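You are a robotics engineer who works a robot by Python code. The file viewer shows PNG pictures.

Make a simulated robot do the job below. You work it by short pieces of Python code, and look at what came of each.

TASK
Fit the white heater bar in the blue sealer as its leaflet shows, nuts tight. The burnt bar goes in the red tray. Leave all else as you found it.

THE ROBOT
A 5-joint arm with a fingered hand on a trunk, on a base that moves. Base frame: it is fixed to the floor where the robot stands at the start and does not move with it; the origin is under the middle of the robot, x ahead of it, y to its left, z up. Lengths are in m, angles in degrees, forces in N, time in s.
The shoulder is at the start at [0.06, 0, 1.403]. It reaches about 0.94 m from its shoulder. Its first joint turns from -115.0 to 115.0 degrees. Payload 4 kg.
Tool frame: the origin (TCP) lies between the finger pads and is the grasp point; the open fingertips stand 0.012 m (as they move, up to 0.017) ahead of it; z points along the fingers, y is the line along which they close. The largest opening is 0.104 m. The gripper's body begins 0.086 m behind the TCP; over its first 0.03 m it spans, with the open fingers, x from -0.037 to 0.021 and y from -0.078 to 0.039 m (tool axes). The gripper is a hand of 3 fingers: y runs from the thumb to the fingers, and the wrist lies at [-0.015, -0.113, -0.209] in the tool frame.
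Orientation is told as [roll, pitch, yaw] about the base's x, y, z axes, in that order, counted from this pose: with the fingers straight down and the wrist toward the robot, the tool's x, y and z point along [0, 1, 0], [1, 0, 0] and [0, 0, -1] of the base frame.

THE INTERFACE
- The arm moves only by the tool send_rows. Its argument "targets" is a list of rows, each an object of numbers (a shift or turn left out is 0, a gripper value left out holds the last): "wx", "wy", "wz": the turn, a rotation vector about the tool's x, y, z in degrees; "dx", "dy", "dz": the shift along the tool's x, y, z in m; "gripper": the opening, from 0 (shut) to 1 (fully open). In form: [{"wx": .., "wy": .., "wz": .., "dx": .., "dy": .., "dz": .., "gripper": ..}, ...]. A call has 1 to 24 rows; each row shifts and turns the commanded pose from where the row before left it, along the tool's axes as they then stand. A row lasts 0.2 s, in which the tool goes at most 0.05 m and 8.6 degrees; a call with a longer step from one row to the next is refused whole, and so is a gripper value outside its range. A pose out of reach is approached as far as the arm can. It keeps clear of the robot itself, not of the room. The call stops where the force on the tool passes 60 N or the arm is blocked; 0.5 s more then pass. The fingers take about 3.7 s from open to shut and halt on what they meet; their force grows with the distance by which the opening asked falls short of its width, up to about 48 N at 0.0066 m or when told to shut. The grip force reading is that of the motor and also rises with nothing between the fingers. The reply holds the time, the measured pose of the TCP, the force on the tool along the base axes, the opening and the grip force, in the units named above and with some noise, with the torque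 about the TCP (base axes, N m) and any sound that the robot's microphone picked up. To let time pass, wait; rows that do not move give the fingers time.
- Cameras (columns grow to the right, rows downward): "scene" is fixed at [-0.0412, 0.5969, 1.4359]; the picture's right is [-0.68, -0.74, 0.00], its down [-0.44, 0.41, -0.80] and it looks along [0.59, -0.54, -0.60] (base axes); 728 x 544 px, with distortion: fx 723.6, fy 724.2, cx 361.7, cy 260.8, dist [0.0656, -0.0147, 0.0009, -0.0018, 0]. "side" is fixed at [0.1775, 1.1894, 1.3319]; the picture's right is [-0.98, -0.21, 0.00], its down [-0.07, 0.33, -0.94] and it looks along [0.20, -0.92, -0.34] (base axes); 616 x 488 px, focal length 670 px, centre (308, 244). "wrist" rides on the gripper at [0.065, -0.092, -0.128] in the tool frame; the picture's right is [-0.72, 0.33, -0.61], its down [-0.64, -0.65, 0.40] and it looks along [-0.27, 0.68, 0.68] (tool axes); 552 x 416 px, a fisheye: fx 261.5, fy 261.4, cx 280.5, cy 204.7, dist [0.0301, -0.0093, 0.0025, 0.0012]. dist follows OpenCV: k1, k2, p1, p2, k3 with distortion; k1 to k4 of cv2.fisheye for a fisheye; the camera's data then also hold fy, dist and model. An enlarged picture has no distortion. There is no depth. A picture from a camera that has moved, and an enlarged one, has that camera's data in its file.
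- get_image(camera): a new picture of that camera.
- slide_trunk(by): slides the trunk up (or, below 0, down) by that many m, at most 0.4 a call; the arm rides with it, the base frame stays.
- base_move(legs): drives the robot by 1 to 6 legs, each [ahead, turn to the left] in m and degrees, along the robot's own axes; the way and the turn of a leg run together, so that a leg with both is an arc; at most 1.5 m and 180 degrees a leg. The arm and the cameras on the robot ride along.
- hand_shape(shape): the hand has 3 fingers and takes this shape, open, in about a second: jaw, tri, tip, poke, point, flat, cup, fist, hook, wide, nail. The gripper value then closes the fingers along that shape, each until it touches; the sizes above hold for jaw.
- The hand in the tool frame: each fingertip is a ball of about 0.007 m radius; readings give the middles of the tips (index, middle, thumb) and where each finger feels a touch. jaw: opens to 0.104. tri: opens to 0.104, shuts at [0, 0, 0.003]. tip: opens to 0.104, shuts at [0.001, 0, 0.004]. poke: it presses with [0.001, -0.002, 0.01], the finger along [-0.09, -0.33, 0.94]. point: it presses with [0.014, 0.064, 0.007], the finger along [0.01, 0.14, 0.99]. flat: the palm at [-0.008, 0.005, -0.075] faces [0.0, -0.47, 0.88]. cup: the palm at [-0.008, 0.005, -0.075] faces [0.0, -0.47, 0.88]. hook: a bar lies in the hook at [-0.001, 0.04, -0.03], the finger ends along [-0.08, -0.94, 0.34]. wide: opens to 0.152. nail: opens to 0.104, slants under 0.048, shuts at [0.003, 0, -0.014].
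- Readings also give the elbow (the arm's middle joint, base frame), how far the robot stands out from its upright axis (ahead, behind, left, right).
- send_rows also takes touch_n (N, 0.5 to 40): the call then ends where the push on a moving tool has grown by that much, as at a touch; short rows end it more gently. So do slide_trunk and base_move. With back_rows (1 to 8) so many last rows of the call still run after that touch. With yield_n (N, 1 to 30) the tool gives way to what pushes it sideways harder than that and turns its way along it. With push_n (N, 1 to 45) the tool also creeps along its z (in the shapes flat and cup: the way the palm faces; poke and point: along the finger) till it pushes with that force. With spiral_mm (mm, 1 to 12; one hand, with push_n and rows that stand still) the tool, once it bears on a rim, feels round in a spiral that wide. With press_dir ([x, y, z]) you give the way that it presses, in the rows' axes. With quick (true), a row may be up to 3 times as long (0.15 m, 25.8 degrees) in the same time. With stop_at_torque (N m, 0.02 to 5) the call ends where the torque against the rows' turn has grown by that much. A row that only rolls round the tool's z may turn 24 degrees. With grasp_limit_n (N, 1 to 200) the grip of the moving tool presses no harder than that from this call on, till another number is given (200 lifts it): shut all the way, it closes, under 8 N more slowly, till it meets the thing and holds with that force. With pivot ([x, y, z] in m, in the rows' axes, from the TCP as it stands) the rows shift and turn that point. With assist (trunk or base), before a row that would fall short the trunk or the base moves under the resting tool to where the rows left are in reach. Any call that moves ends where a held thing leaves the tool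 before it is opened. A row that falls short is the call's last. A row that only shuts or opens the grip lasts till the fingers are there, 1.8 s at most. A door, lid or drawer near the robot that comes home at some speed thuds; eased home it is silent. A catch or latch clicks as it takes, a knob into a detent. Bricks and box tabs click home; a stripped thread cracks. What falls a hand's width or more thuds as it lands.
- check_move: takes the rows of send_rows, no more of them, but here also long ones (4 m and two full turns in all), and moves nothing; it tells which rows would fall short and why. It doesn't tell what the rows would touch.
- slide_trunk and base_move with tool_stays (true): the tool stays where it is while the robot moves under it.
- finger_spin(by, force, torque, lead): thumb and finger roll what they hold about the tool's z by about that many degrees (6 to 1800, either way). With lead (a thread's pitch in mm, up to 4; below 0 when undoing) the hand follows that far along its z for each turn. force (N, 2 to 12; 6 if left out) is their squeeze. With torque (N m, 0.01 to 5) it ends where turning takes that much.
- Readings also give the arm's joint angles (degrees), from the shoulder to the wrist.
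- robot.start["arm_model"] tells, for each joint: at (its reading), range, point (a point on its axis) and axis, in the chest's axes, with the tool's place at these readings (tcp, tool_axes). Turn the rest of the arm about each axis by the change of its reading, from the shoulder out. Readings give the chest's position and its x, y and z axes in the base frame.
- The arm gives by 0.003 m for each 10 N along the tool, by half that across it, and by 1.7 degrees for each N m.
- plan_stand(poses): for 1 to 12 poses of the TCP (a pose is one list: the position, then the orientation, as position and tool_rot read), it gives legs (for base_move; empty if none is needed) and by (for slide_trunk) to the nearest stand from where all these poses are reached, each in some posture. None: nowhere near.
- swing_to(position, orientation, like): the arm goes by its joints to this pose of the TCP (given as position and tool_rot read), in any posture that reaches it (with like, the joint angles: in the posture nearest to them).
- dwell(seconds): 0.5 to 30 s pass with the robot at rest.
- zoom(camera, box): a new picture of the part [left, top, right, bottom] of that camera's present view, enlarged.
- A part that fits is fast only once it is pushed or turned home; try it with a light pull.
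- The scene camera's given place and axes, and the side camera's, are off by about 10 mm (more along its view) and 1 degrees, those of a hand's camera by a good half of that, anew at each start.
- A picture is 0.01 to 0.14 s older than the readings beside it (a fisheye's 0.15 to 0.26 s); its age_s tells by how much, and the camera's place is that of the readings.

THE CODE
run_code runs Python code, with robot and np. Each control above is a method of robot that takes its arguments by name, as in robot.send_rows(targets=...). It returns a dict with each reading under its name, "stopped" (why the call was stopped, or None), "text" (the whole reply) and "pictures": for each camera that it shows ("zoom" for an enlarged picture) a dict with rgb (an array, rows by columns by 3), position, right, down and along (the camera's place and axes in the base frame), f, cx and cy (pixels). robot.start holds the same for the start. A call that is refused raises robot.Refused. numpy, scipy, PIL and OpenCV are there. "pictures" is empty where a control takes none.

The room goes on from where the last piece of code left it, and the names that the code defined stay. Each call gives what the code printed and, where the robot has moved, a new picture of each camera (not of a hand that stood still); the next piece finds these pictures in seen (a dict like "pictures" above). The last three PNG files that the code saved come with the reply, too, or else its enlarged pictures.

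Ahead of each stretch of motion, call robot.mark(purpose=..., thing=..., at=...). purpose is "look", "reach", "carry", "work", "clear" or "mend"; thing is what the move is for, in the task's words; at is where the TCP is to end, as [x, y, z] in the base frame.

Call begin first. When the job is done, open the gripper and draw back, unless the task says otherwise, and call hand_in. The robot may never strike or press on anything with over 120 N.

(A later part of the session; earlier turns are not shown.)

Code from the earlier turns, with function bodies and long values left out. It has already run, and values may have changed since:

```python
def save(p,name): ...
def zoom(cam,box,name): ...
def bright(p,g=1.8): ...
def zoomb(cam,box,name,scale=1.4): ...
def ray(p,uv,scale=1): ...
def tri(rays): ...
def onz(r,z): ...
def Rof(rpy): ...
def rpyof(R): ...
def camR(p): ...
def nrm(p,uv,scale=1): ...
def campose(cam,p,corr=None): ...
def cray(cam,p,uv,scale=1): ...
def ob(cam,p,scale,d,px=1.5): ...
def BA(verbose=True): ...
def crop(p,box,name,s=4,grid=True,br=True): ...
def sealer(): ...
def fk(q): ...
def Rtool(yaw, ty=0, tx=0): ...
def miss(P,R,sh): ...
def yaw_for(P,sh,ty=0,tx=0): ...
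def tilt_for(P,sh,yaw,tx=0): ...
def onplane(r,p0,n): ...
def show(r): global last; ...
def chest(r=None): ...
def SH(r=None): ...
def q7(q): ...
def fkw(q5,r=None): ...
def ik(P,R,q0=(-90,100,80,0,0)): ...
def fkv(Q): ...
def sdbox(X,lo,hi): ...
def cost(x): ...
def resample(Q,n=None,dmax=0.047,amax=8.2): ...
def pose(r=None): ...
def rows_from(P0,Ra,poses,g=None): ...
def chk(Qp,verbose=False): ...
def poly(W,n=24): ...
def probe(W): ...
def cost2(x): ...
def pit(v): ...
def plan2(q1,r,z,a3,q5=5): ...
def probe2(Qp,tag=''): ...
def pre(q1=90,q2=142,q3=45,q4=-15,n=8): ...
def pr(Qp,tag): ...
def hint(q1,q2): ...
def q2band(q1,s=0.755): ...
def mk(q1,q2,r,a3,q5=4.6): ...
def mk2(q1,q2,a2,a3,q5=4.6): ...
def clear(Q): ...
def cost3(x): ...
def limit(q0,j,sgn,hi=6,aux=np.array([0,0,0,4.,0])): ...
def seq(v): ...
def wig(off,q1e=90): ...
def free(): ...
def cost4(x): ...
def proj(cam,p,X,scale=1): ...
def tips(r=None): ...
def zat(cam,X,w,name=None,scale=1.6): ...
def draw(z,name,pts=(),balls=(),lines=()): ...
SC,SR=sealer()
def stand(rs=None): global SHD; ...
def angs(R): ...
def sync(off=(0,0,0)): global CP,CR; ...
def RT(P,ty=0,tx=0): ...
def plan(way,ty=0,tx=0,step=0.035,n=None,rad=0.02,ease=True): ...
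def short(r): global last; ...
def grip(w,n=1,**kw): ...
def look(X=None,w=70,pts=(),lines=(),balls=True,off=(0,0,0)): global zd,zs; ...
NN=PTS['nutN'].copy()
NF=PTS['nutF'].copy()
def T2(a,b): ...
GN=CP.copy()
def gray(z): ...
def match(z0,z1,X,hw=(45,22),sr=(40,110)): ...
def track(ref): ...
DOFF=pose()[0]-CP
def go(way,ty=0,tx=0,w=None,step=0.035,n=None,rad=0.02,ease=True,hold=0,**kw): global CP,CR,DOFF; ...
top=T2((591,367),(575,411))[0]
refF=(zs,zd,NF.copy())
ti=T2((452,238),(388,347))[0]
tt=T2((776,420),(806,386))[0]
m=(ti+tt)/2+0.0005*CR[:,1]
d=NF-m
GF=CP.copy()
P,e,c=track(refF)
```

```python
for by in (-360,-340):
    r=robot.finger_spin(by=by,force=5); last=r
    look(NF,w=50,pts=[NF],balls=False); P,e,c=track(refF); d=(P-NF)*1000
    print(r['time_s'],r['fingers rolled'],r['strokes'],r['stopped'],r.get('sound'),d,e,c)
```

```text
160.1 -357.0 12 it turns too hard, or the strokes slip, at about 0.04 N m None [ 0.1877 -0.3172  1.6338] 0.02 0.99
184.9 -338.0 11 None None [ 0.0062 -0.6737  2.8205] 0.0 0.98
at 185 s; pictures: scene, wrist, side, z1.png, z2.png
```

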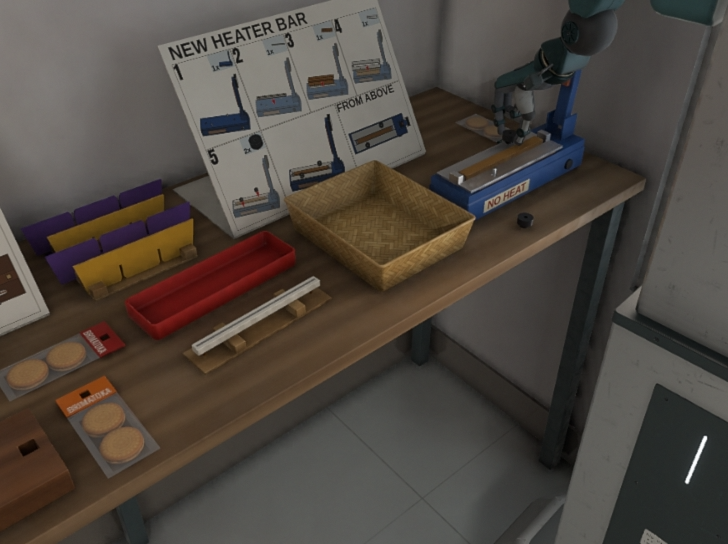

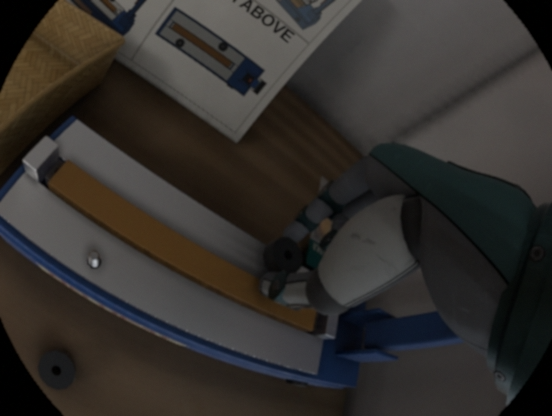

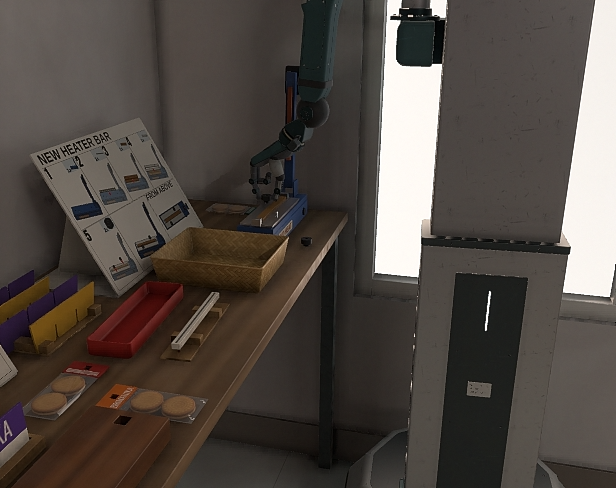

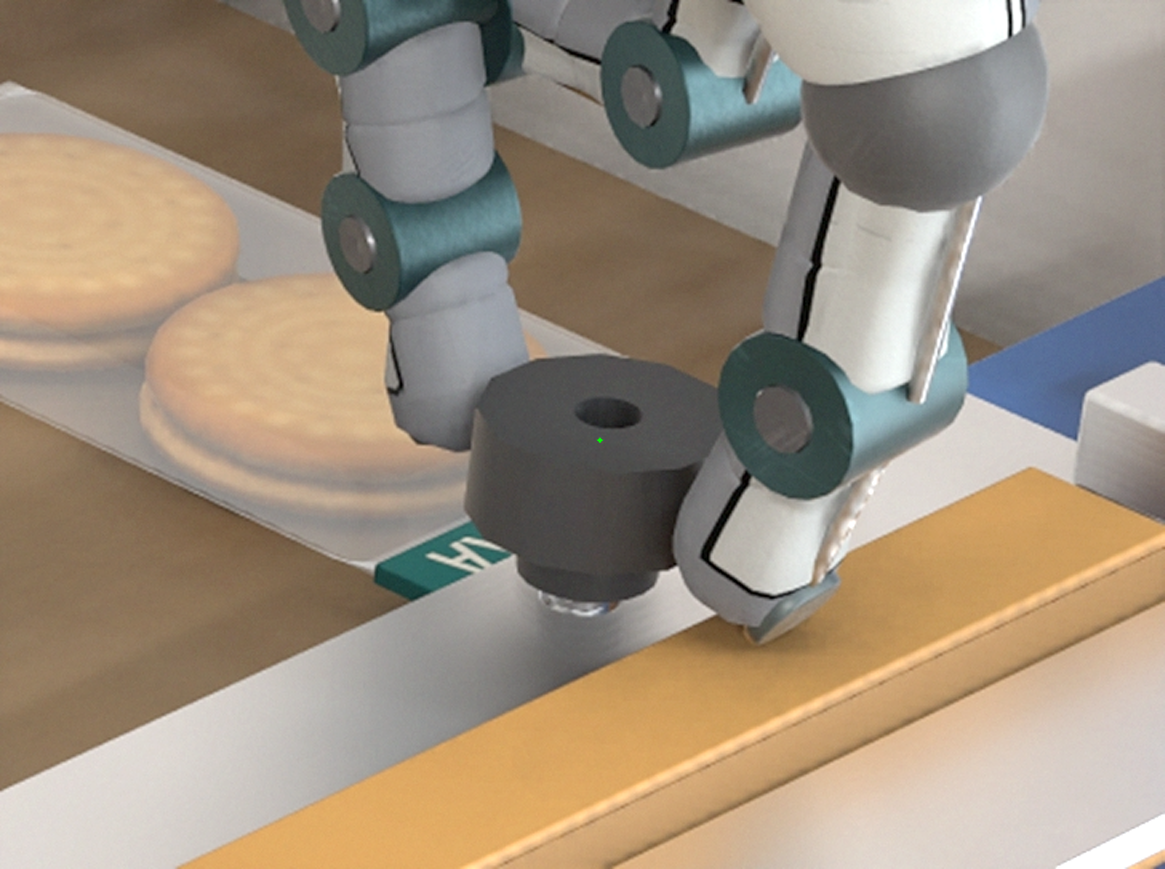

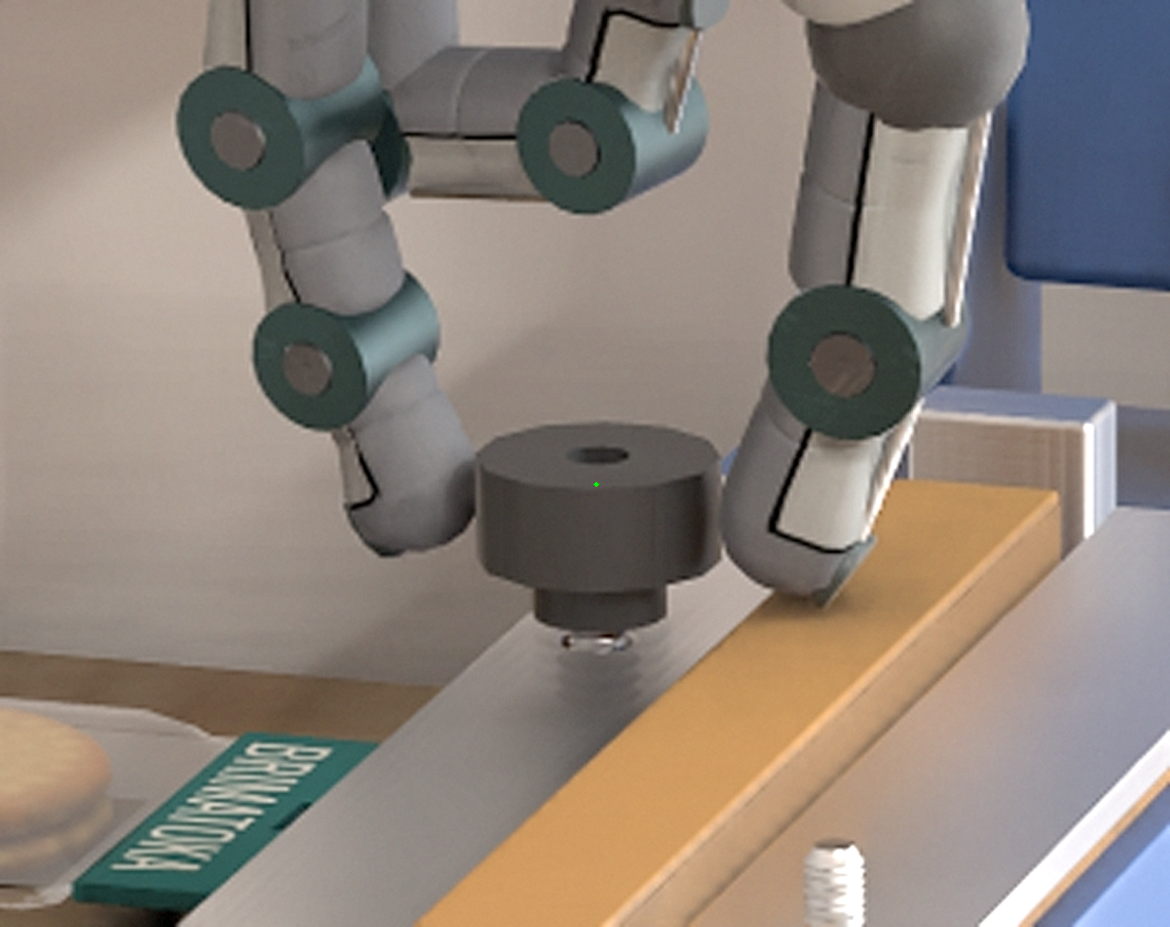

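```python
PKF=np.array([0.482,-0.295,0.8135])
robot.mark(purpose='carry',thing='far nut',at=PKF.tolist())
grip(0.0,grasp_limit_n=8)
r=go([CP+[0,0,0.014]],n=3,touch_n=5)
if not r['stopped'] and r['opening']>0.018 and 'touch' in r['text']:
    go([CP+[0,0,0.012],[PKF[0],PKF[1],CP[2]+0.012],PKF+[0,0,0.004]],step=0.03)
    r=go([CP-[0,0,0.006]],n=6,touch_n=2.5,ease=False)
look(CP,w=50,balls=False)
```

```text
time_s: 186.0 | position: [0.6099, -0.3287, 0.8832] | tool_rot: [0.0, 0.0, -11.1] | contact_force: [0.8, -0.8, 0.4] | mean force: [0.4, -0.25, 0.78] | torque: [0.0, 0.06, 0.0] | opening: 0.0208 | grasp_force: 8.4 | fingertips: [[0.0013, 0.0167, 0.004], [-0.009, -0.0038, -0.0521], [0.0003, -0.0187, 0.0027]] | touch: [[-0.0004, 0.0114, 0.004], -, [0.0014, -0.0144, 0.0036]] | joint angles: [-76.1, 77.2, 0.0, 98.0, 0.0, -32.2, -0.2]
time_s: 187.0 | position: [0.6087, -0.3315, 0.8962] | tool_rot: [0.0, 0.0, -11.1] | contact_force: [-0.6, -0.2, 0.5] | torque: [0.0, 0.01, 0.02] | opening: 0.0205 | grasp_force: 8.5 | fingertips: [[0.0013, 0.0167, 0.004], [-0.0092, -0.0029, -0.0587], [0.0003, -0.0187, 0.0027]] | touch: [[0.0009, 0.0109, 0.004], -, [0.0005, -0.0124, 0.0029]] | joint angles: [-76.0, 74.8, 0.0, 100.1, 0.0, -32.0, -0.2]
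  read-cmd [-0.1 -0.5  1.4] [0.18 0.   0.  ]
time_s: 189.4 | position: [0.4823, -0.2926, 0.8182] | tool_rot: [0.1, -0.1, -10.0] | contact_force: [-0.3, -0.6, -0.1] | torque: [0.01, 0.04, -0.03] | opening: 0.0205 | grasp_force: 8.0 | fingertips: [[0.0013, 0.0167, 0.004], [-0.0092, -0.0029, -0.0587], [0.0003, -0.0187, 0.0027]] | touch: [[-0.0005, 0.0104, 0.0036], -, [0.001, -0.0126, 0.0032]] | joint angles: [-77.7, 88.0, 0.0, 108.6, 0.0, -53.8, 0.3]
  read-cmd [0.3 2.4 0.7] [-0.28 -0.1   0.1 ]
time_s: 191.2 | position: [0.4835, -0.2947, 0.8158] | tool_rot: [0.1, -0.2, -10.0] | contact_force: [0.4, 0.1, -1.1] | torque: [-0.01, 0.0, 0.04] | opening: 0.0203 | grasp_force: 7.9 | fingertips: [[0.0001, 0.0153, 0.0037], [-0.009, -0.0025, -0.0592], [0.0024, -0.0187, 0.0024]] | touch: [[0.0001, 0.0117, 0.0038], -, [0.0015, -0.0125, 0.0028]] | joint angles: [-77.6, 88.4, 0.0, 108.2, 0.0, -53.8, 0.3] | stopped in row 6: the force on the tool changed by as much as was asked; the commanded pose now lies on the row's line, as far along as the tool got
  (synced) stopped in row 6: the force on the tool changed by as much as was asked; the commanded pose now lies on the row's line, as far along as the tool got [ 0.4832 -0.2971  0.8151]
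at 191 s; pictures: scene, wrist, side, z1.png, z2.png
```

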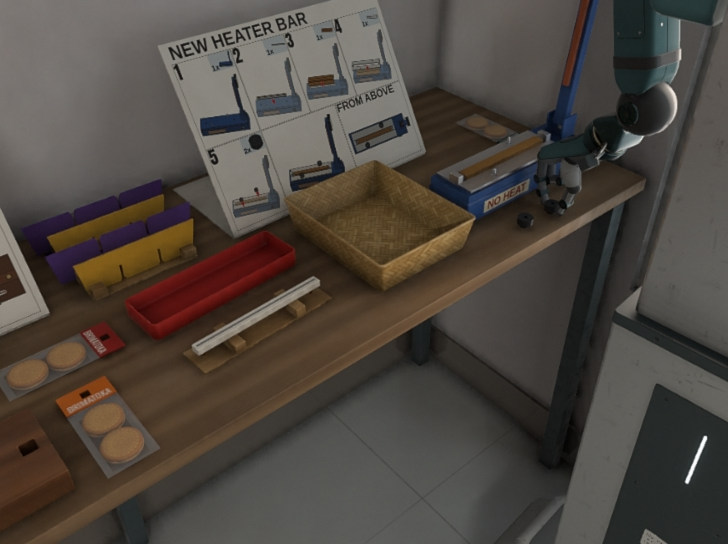

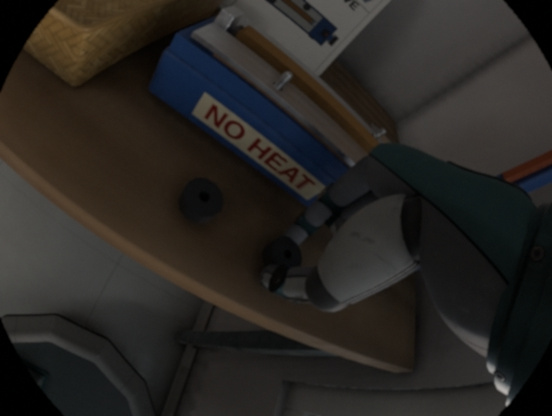

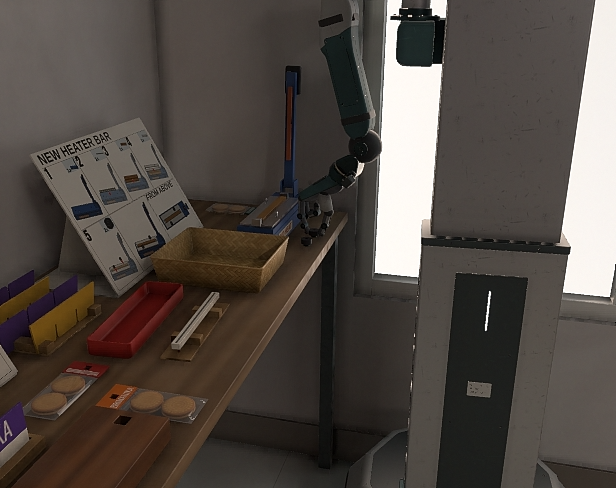

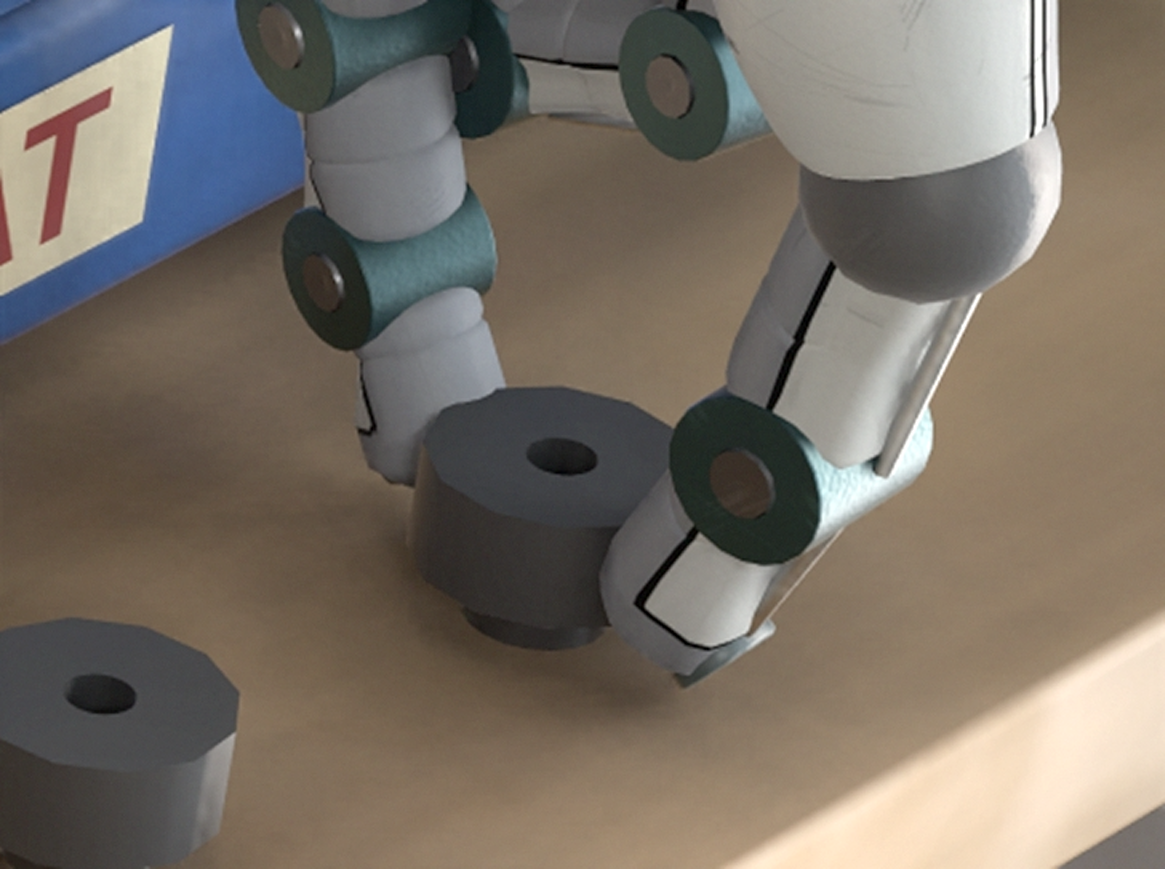

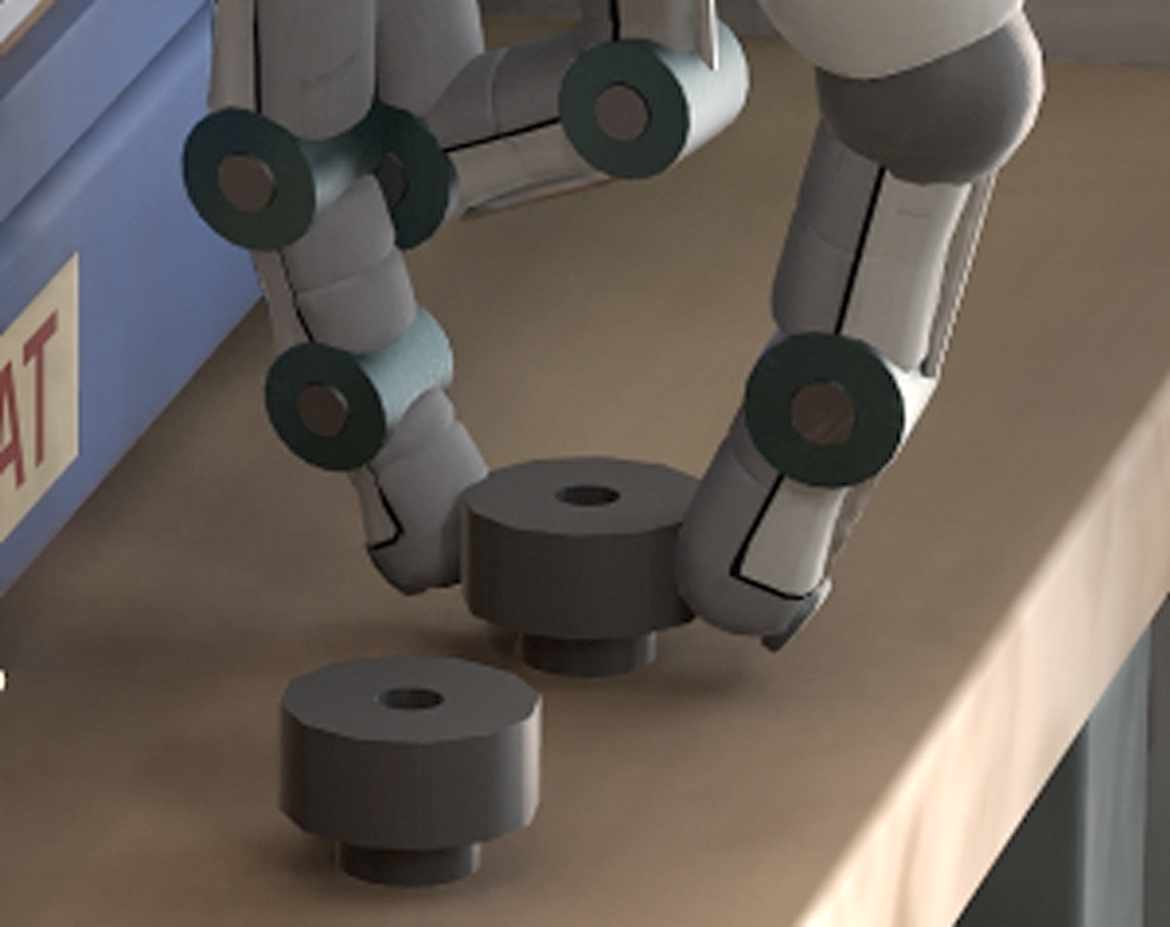

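```python
print(T2((562,456),(587,494))[0],T2((100,694),(411,698))[0])
PKF=CP.copy()
robot.mark(purpose='clear',thing='far nut',at=(CP+[0,0,0.08]).tolist())
grip(0.033)
YS=np.degrees(np.arctan2(SR[1,0],SR[0,0]))
OFF=np.array([0.0008,0.0027,-0.0003])   # camera-world minus commanded
Pf=SC-OFF; TY=tilt_for(Pf,SHD,YS,0.8); print(TY)
robot.mark(purpose='reach',thing='metal frame of the sealer',at=(Pf+[0,0,0.011]).tolist())
go([[CP[0],CP[1],0.908],[Pf[0]-0.01,Pf[1],0.908],Pf+[0,0,0.043]],ty=TY,tx=0.8,rad=0.025,w=0.09)
short(robot.hand_shape(shape='jaw'))
go([Pf+[0,0,0.022]],ty=TY,tx=0.8,w=0.086,n=4)
look(SC+[0,0,0.01],w=90,off=(0.0005,0.0015,-0.001))
```

```text
[ 0.4835 -0.2906  0.8166] [ 0.4877 -0.2262  0.8166]
time_s: 192.5 | position: [0.4837, -0.2947, 0.8156] | tool_rot: [0.1, -0.2, -10.0] | contact_force: [0.3, 0.3, 0.2] | mean force: [0.03, 0.21, 0.35] | torque: [-0.01, -0.03, 0.01] | opening: 0.0332 | grasp_force: 0.1 | fingertips: [[-0.0003, 0.0241, 0.0043], [-0.0088, -0.0031, -0.0493], [0.0001, -0.0255, 0.0027]] | joint angles: [-77.6, 88.4, 0.0, 108.1, 0.0, -53.8, 0.3]
2.801270153054937
time_s: 194.6 | position: [0.5839, -0.2759, 0.8993] | tool_rot: [-2.7, -0.6, -1.7] | contact_force: [0.4, 0.1, 0.3] | torque: [-0.02, -0.02, -0.02] | opening: 0.0899 | grasp_force: 0.0 | fingertips: [[0.0003, 0.0528, 0.0041], [-0.0088, -0.0041, -0.0471], [0.0002, -0.053, 0.0032]] | joint angles: [-82.0, 73.6, 0.0, 106.6, 0.0, -37.8, -4.4]
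  read-cmd [ 0.5  3.9 -1.1] [ 0.27 -0.1  -0.2 ]
time_s: 195.5 | position: [0.5838, -0.2757, 0.8993] | tool_rot: [-2.7, -0.6, -1.7] | contact_force: [-0.7, 0.1, -0.4] | torque: [-0.02, 0.0, 0.03] | opening: 0.0957 | grasp_force: 0.0 | fingertips: [[0.0058, 0.0581, 0.0031], [-0.0113, 0.0557, 0.0049], [0.0003, -0.059, 0.0025]] | joint angles: [-82.1, 73.6, 0.0, 106.6, 0.0, -38.0, -4.4]
time_s: 196.6 | position: [0.5836, -0.2774, 0.8784] | tool_rot: [-2.7, -0.5, -1.7] | contact_force: [0.3, 0.4, 0.9] | torque: [0.01, 0.02, -0.02] | opening: 0.0839 | grasp_force: 0.1 | fingertips: [[0.0064, 0.0495, 0.0045], [-0.0114, 0.051, 0.0038], [-0.0008, -0.051, 0.0021]] | joint angles: [-82.0, 77.1, 0.0, 103.6, 0.0, -38.4, -4.5]
  read-cmd [ 0.2  2.4 -1. ] [ 0.28 -0.1  -0.3 ]
at 197 s; pictures: scene, wrist, side, z1.png, z2.png
```

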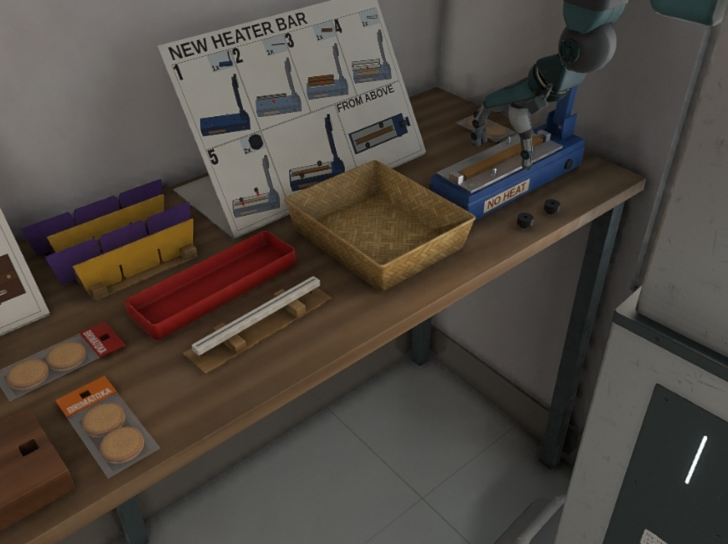

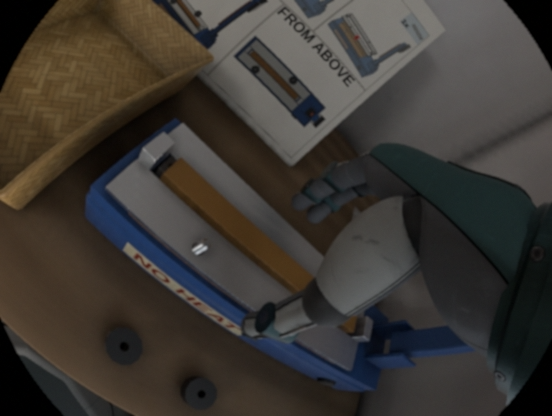

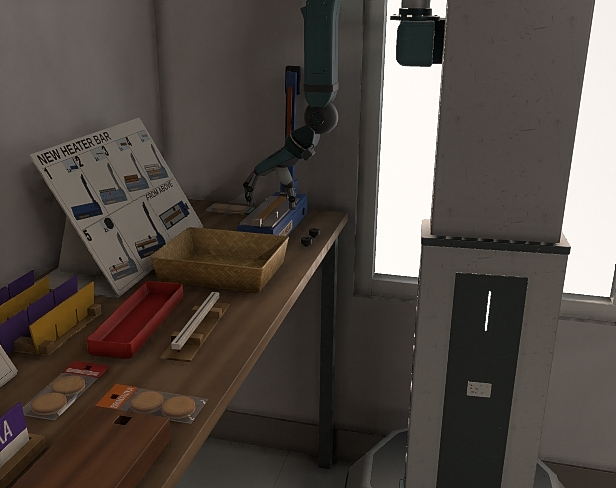

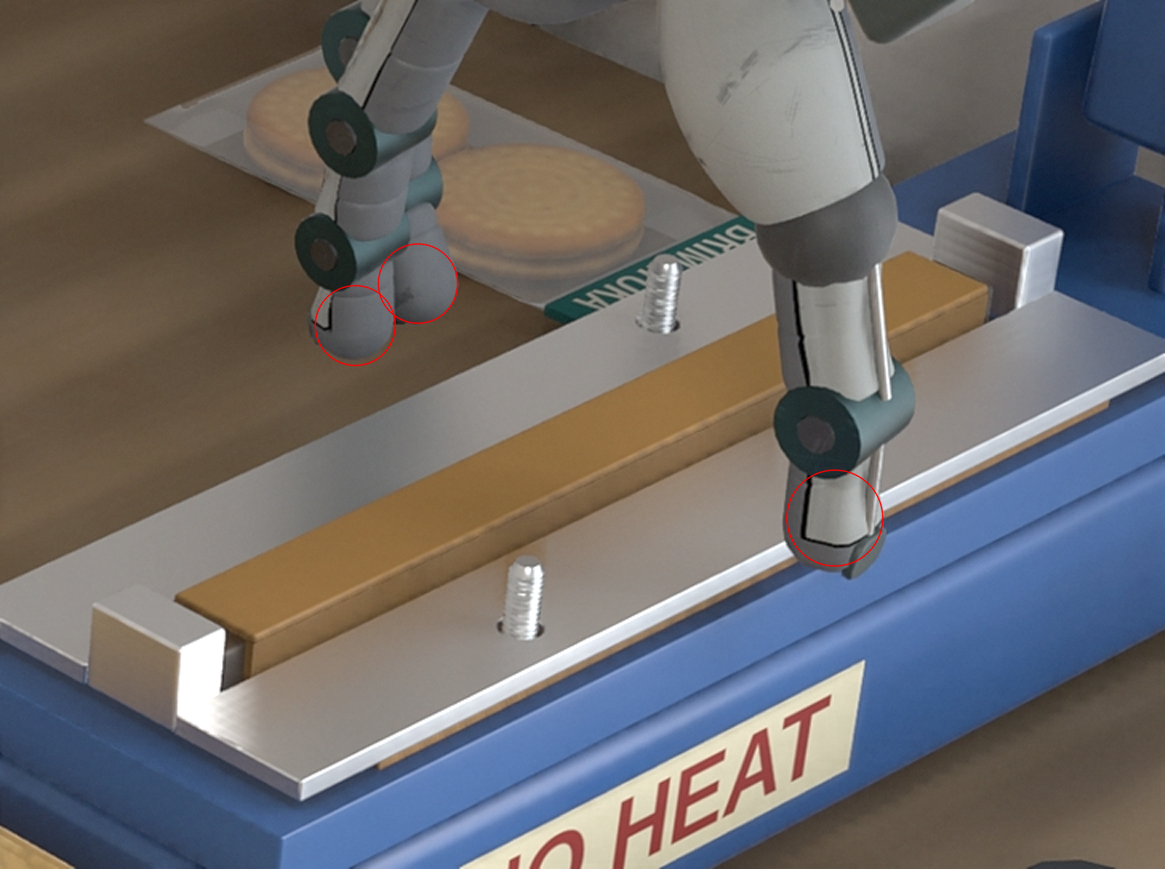

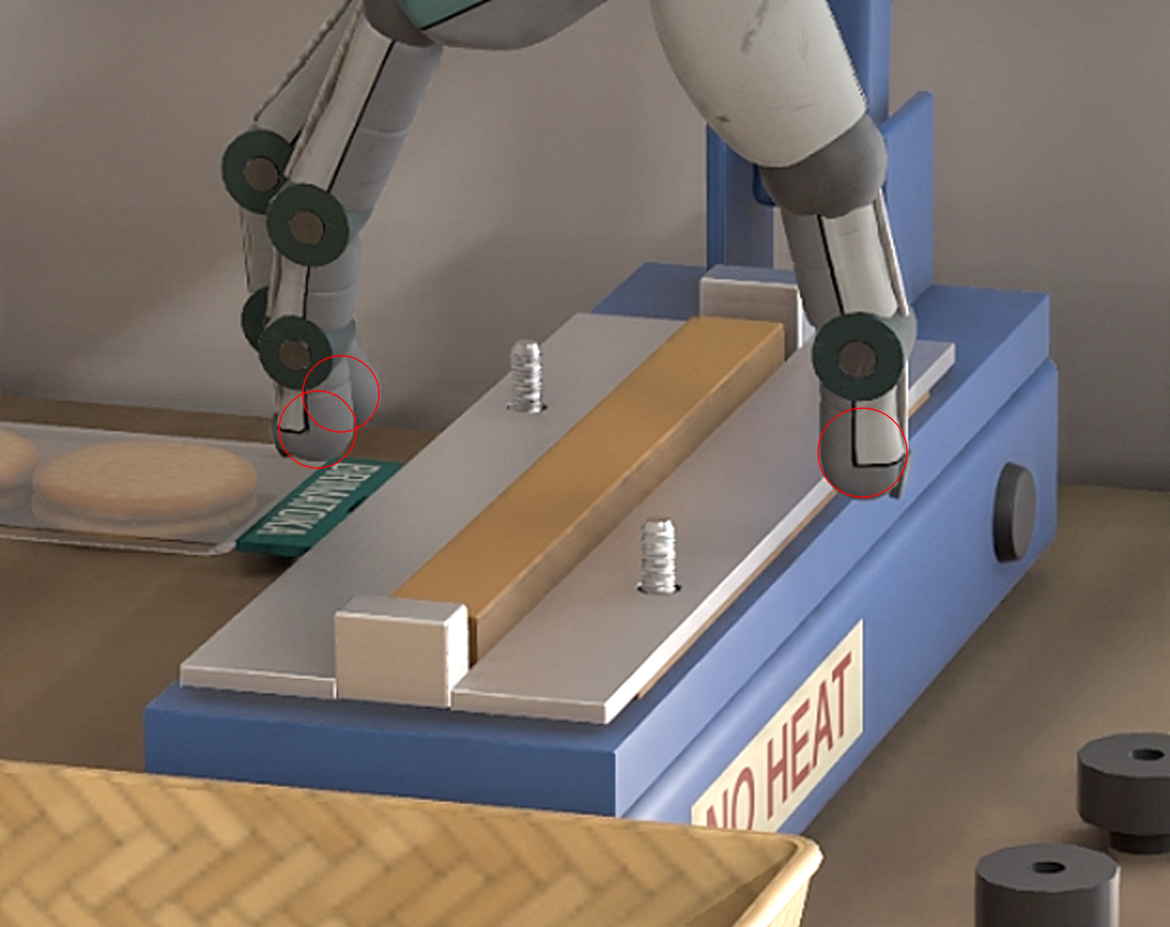

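```python
L=lambda X:(SR.T@(X-SC)*1000).round(1)
STN=T2((526,561),(658,520))[0]; STF=T2((665,258),(526,343))[0]; print('studs',L(STN),L(STF))
ti=T2((355,321),(316,423))[0]; tt=T2((832,524),(863,455))[0]; print(L(ti),L(tt))
d=SR@np.array([-(L(ti)[0]-7+L(tt)[0]+8)/2,-L(tt)[1]+0.5,6.7-(L(ti)[2]+L(tt)[2])/2])/1000; print(d)
go([CP+d],ty=TY,tx=0.8,n=4,touch_n=3)
grip(0.07,grasp_limit_n=14)
look(SC+[0,0,0.01],w=90,balls=False)
```

```text
studs [-28.1  50.8  18.4] [ 28.  -49.6  18.1]
[49.6  7.5 16.9] [-51.7   1.3  17.6]
[ 0.0005 -0.0008 -0.0106]
time_s: 197.7 | position: [0.5837, -0.2768, 0.8686] | tool_rot: [-2.7, -0.5, -1.7] | contact_force: [0.6, 0.2, -0.3] | torque: [-0.02, 0.04, -0.01] | opening: 0.084 | grasp_force: 0.1 | fingertips: [[0.0064, 0.0495, 0.0045], [-0.0114, 0.051, 0.0038], [-0.0008, -0.051, 0.0021]] | joint angles: [-81.9, 78.9, 0.0, 102.0, 0.0, -38.5, -4.5]
  read-cmd [-0.2  3.8 -0.2] [ 0.37 -0.1  -0.3 ]
time_s: 198.9 | position: [0.584, -0.2775, 0.8727] | tool_rot: [-2.8, -0.7, -1.8] | contact_force: [-2.6, -0.3, 8.5] | mean force: [-0.79, 0.22, 2.47] | torque: [0.05, 0.02, 0.0] | opening: 0.0673 | grasp_force: 4.2 | fingertips: [[0.0061, 0.0401, 0.004], [-0.011, 0.0409, 0.0041], [-0.0001, -0.0414, 0.0035]] | touch: [[0.006, 0.0376, 0.0086], [-0.0117, 0.0379, 0.0078], [0.0007, -0.0377, 0.0083]] | joint angles: [-81.9, 78.4, 0.0, 102.3, 0.0, -38.5, -4.5]
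at 199 s; pictures: scene, wrist, side, z1.png, z2.png
```

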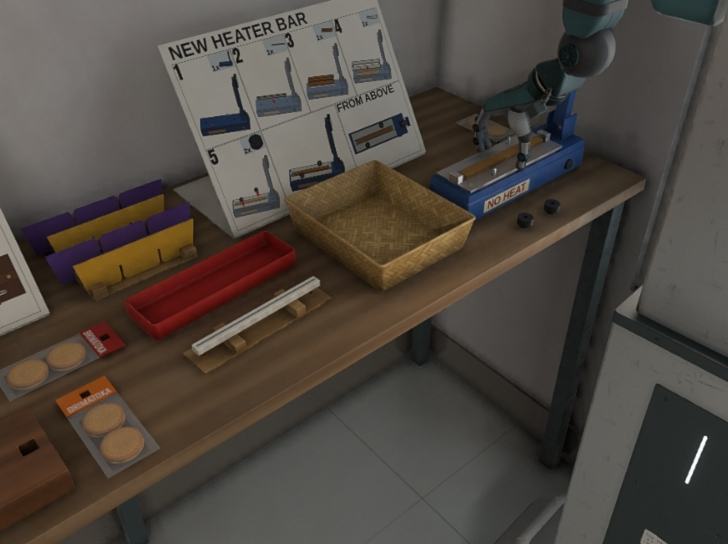

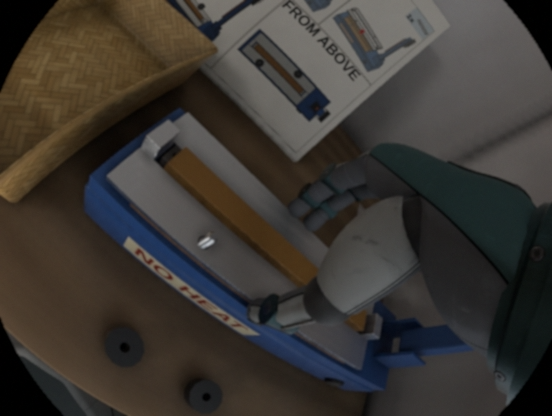

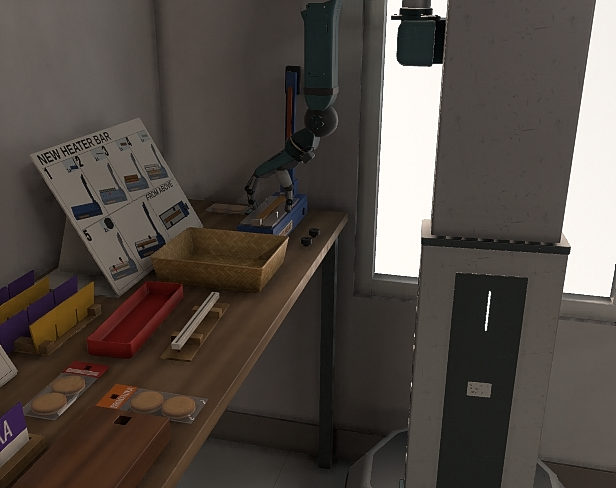

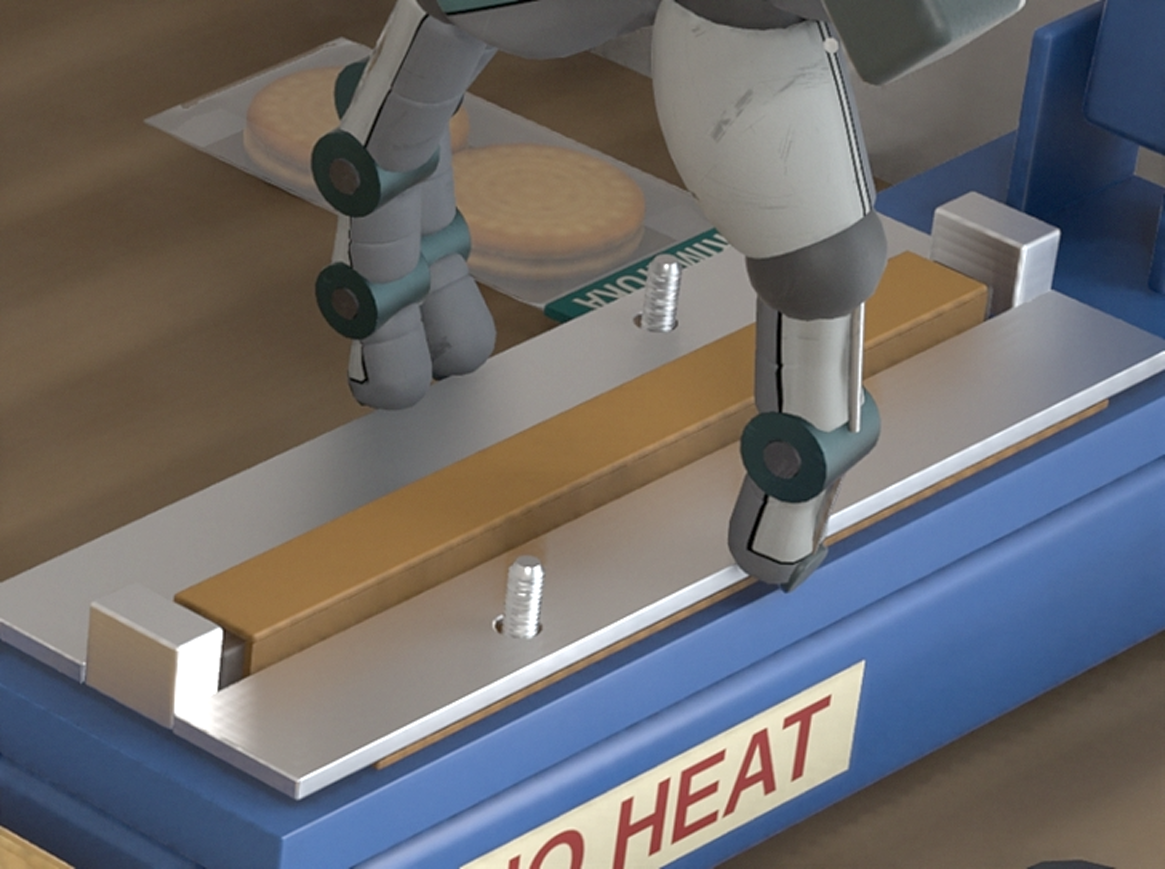

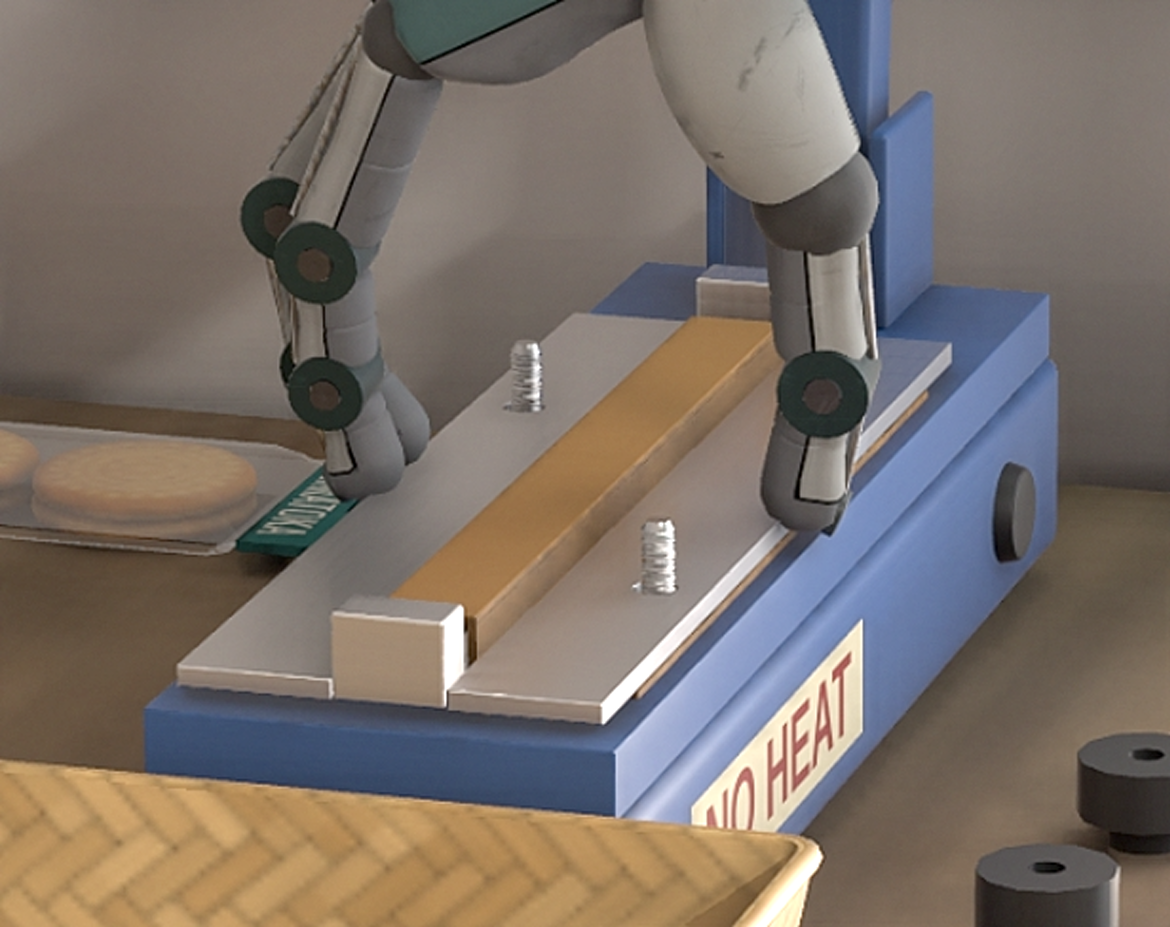

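```python
robot.mark(purpose='mend',thing='metal frame of the sealer (grip lower)',at=(CP-[0,0,0.002]).tolist())
grip(0.079)
short(robot.send_rows(targets=[{}]*3,push_n=8))
grip(0.068,grasp_limit_n=9,push_n=8)
sync(-DOFF); print(CP)
look(SC+[0,0,0.01],w=90,balls=False)
```

```text
time_s: 201.1 | position: [0.5845, -0.2775, 0.8738] | tool_rot: [-2.8, -0.6, -1.7] | contact_force: [-0.6, 1.0, -0.2] | mean force: [0.01, 0.12, 0.41] | torque: [0.02, 0.0, 0.01] | opening: 0.0801 | grasp_force: 0.0 | fingertips: [[0.0056, 0.0459, 0.0036], [-0.0111, 0.0457, 0.0032], [0.0001, -0.0481, 0.0032]] | joint angles: [-81.9, 78.0, 0.0, 102.6, 0.0, -38.2, -4.5]
time_s: 202.2 | position: [0.5842, -0.2783, 0.8653] | tool_rot: [-2.8, -0.5, -1.7] | contact_force: [-0.6, -0.3, 0.8] | mean force: [-0.27, -0.08, 0.5] | torque: [-0.03, 0.05, 0.01] | opening: 0.0798 | grasp_force: 0.0 | fingertips: [[0.0056, 0.0459, 0.0036], [-0.0111, 0.0457, 0.0032], [0.0001, -0.0481, 0.0032]] | touch: [-, -, [-0.0009, -0.043, 0.0077]] | joint angles: [-81.8, 79.2, 0.0, 101.5, 0.0, -38.3, -4.6]
time_s: 203.4 | position: [0.5846, -0.2771, 0.8646] | tool_rot: [-2.8, -0.6, -1.8] | contact_force: [-2.8, 1.2, 7.4] | torque: [0.04, 0.09, -0.03] | opening: 0.0786 | grasp_force: 4.6 | fingertips: [[0.006, 0.0442, 0.0041], [-0.011, 0.0449, 0.0037], [0.0001, -0.0481, 0.0032]] | touch: [[0.0056, 0.0406, 0.0068], [-0.0112, 0.0402, 0.0069], [0.0, -0.0436, 0.0061]] | joint angles: [-81.8, 79.6, 0.0, 101.0, 0.0, -38.2, -4.6]
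[ 0.5848 -0.2809  0.8648]
at 203 s; pictures: scene, wrist, side, z1.png, z2.png
```

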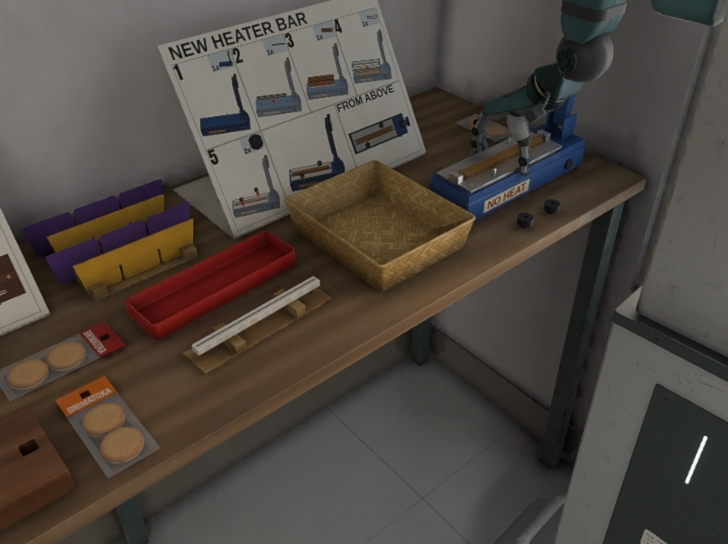

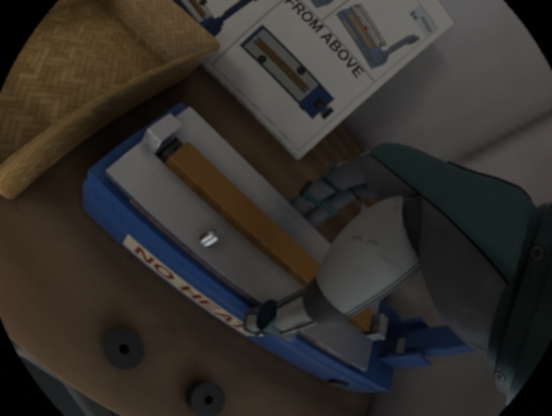

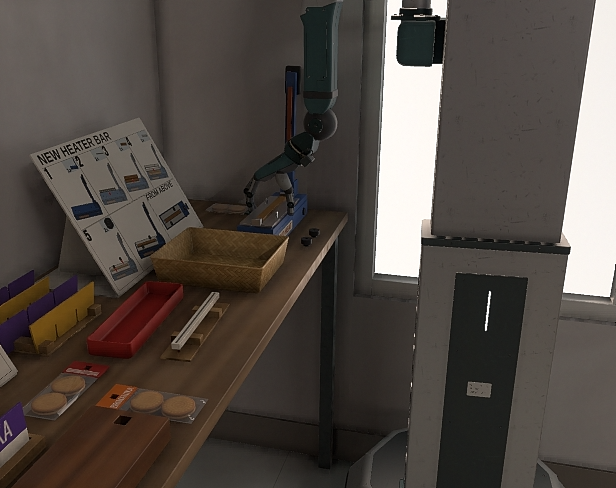

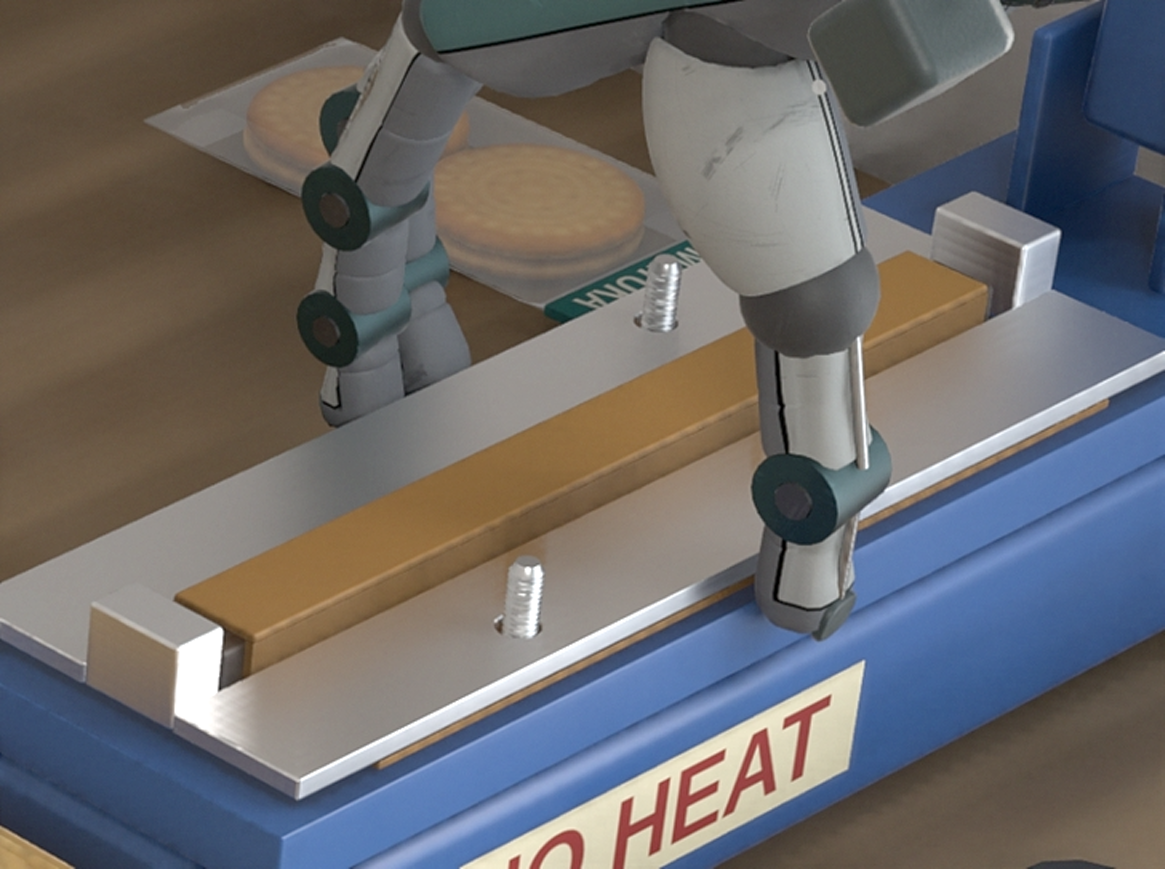

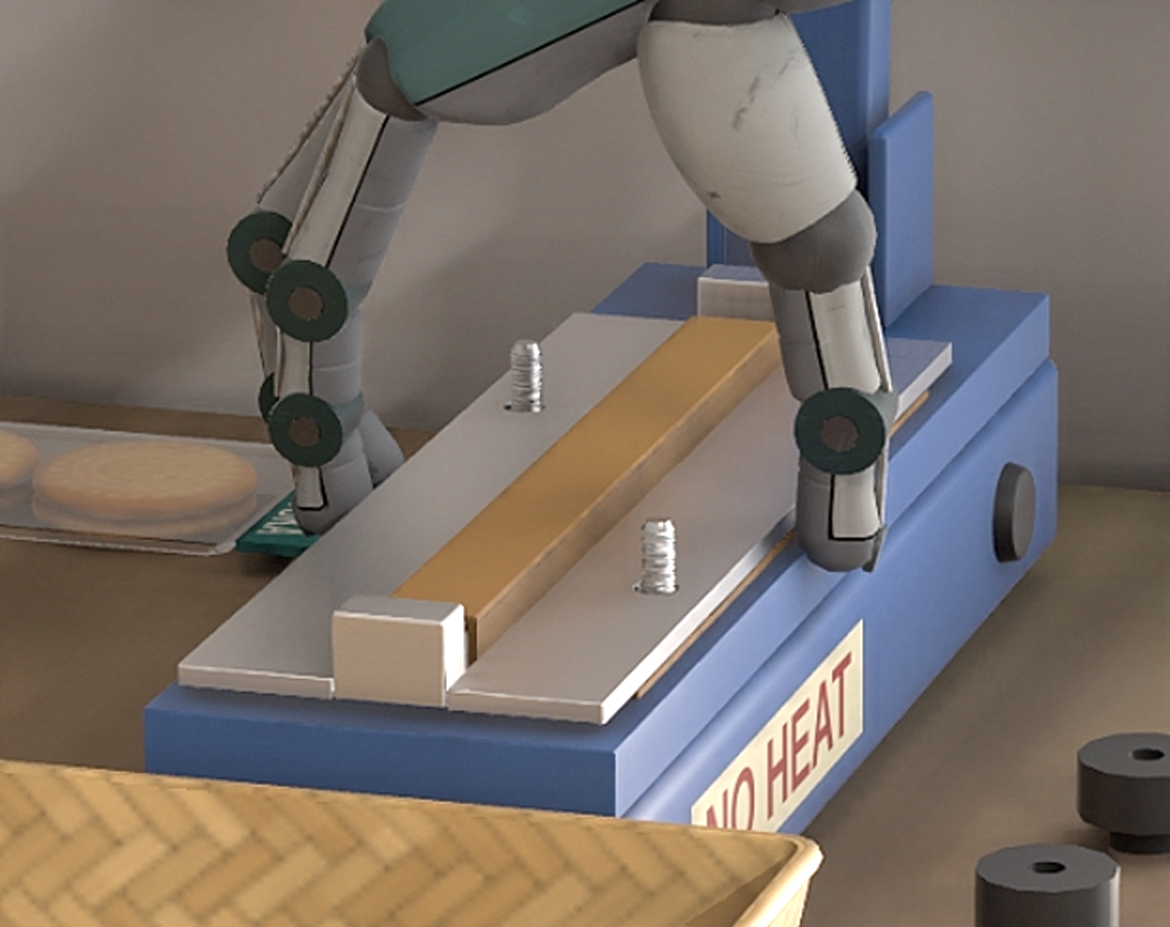

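```python
def nudge(d,n=2,**kw):
    global CP
    t=CR.T@np.array(d)/n
    r=short(robot.send_rows(targets=[dict(dx=float(t[0]),dy=float(t[1]),dz=float(t[2]))]*n,**kw))
    CP=CP+d
    return r
nudge([0.0005,0,0.002],3)
```

```text
time_s: 204.2 | position: [0.5851, -0.2789, 0.8652] | tool_rot: [-2.8, -0.5, -1.8] | contact_force: [-2.0, 0.2, 4.2] | torque: [0.0, -0.01, 0.01] | opening: 0.0785 | grasp_force: 4.8 | fingertips: [[0.006, 0.0442, 0.0041], [-0.011, 0.0449, 0.0037], [0.0001, -0.0481, 0.0032]] | touch: [[0.0057, 0.0403, 0.007], [-0.0109, 0.0397, 0.0082], [0.0009, -0.0433, 0.0067]] | joint angles: [-81.8, 79.4, 0.0, 101.2, 0.0, -38.2, -4.6]
at 204 s; pictures: scene, wrist, side
```

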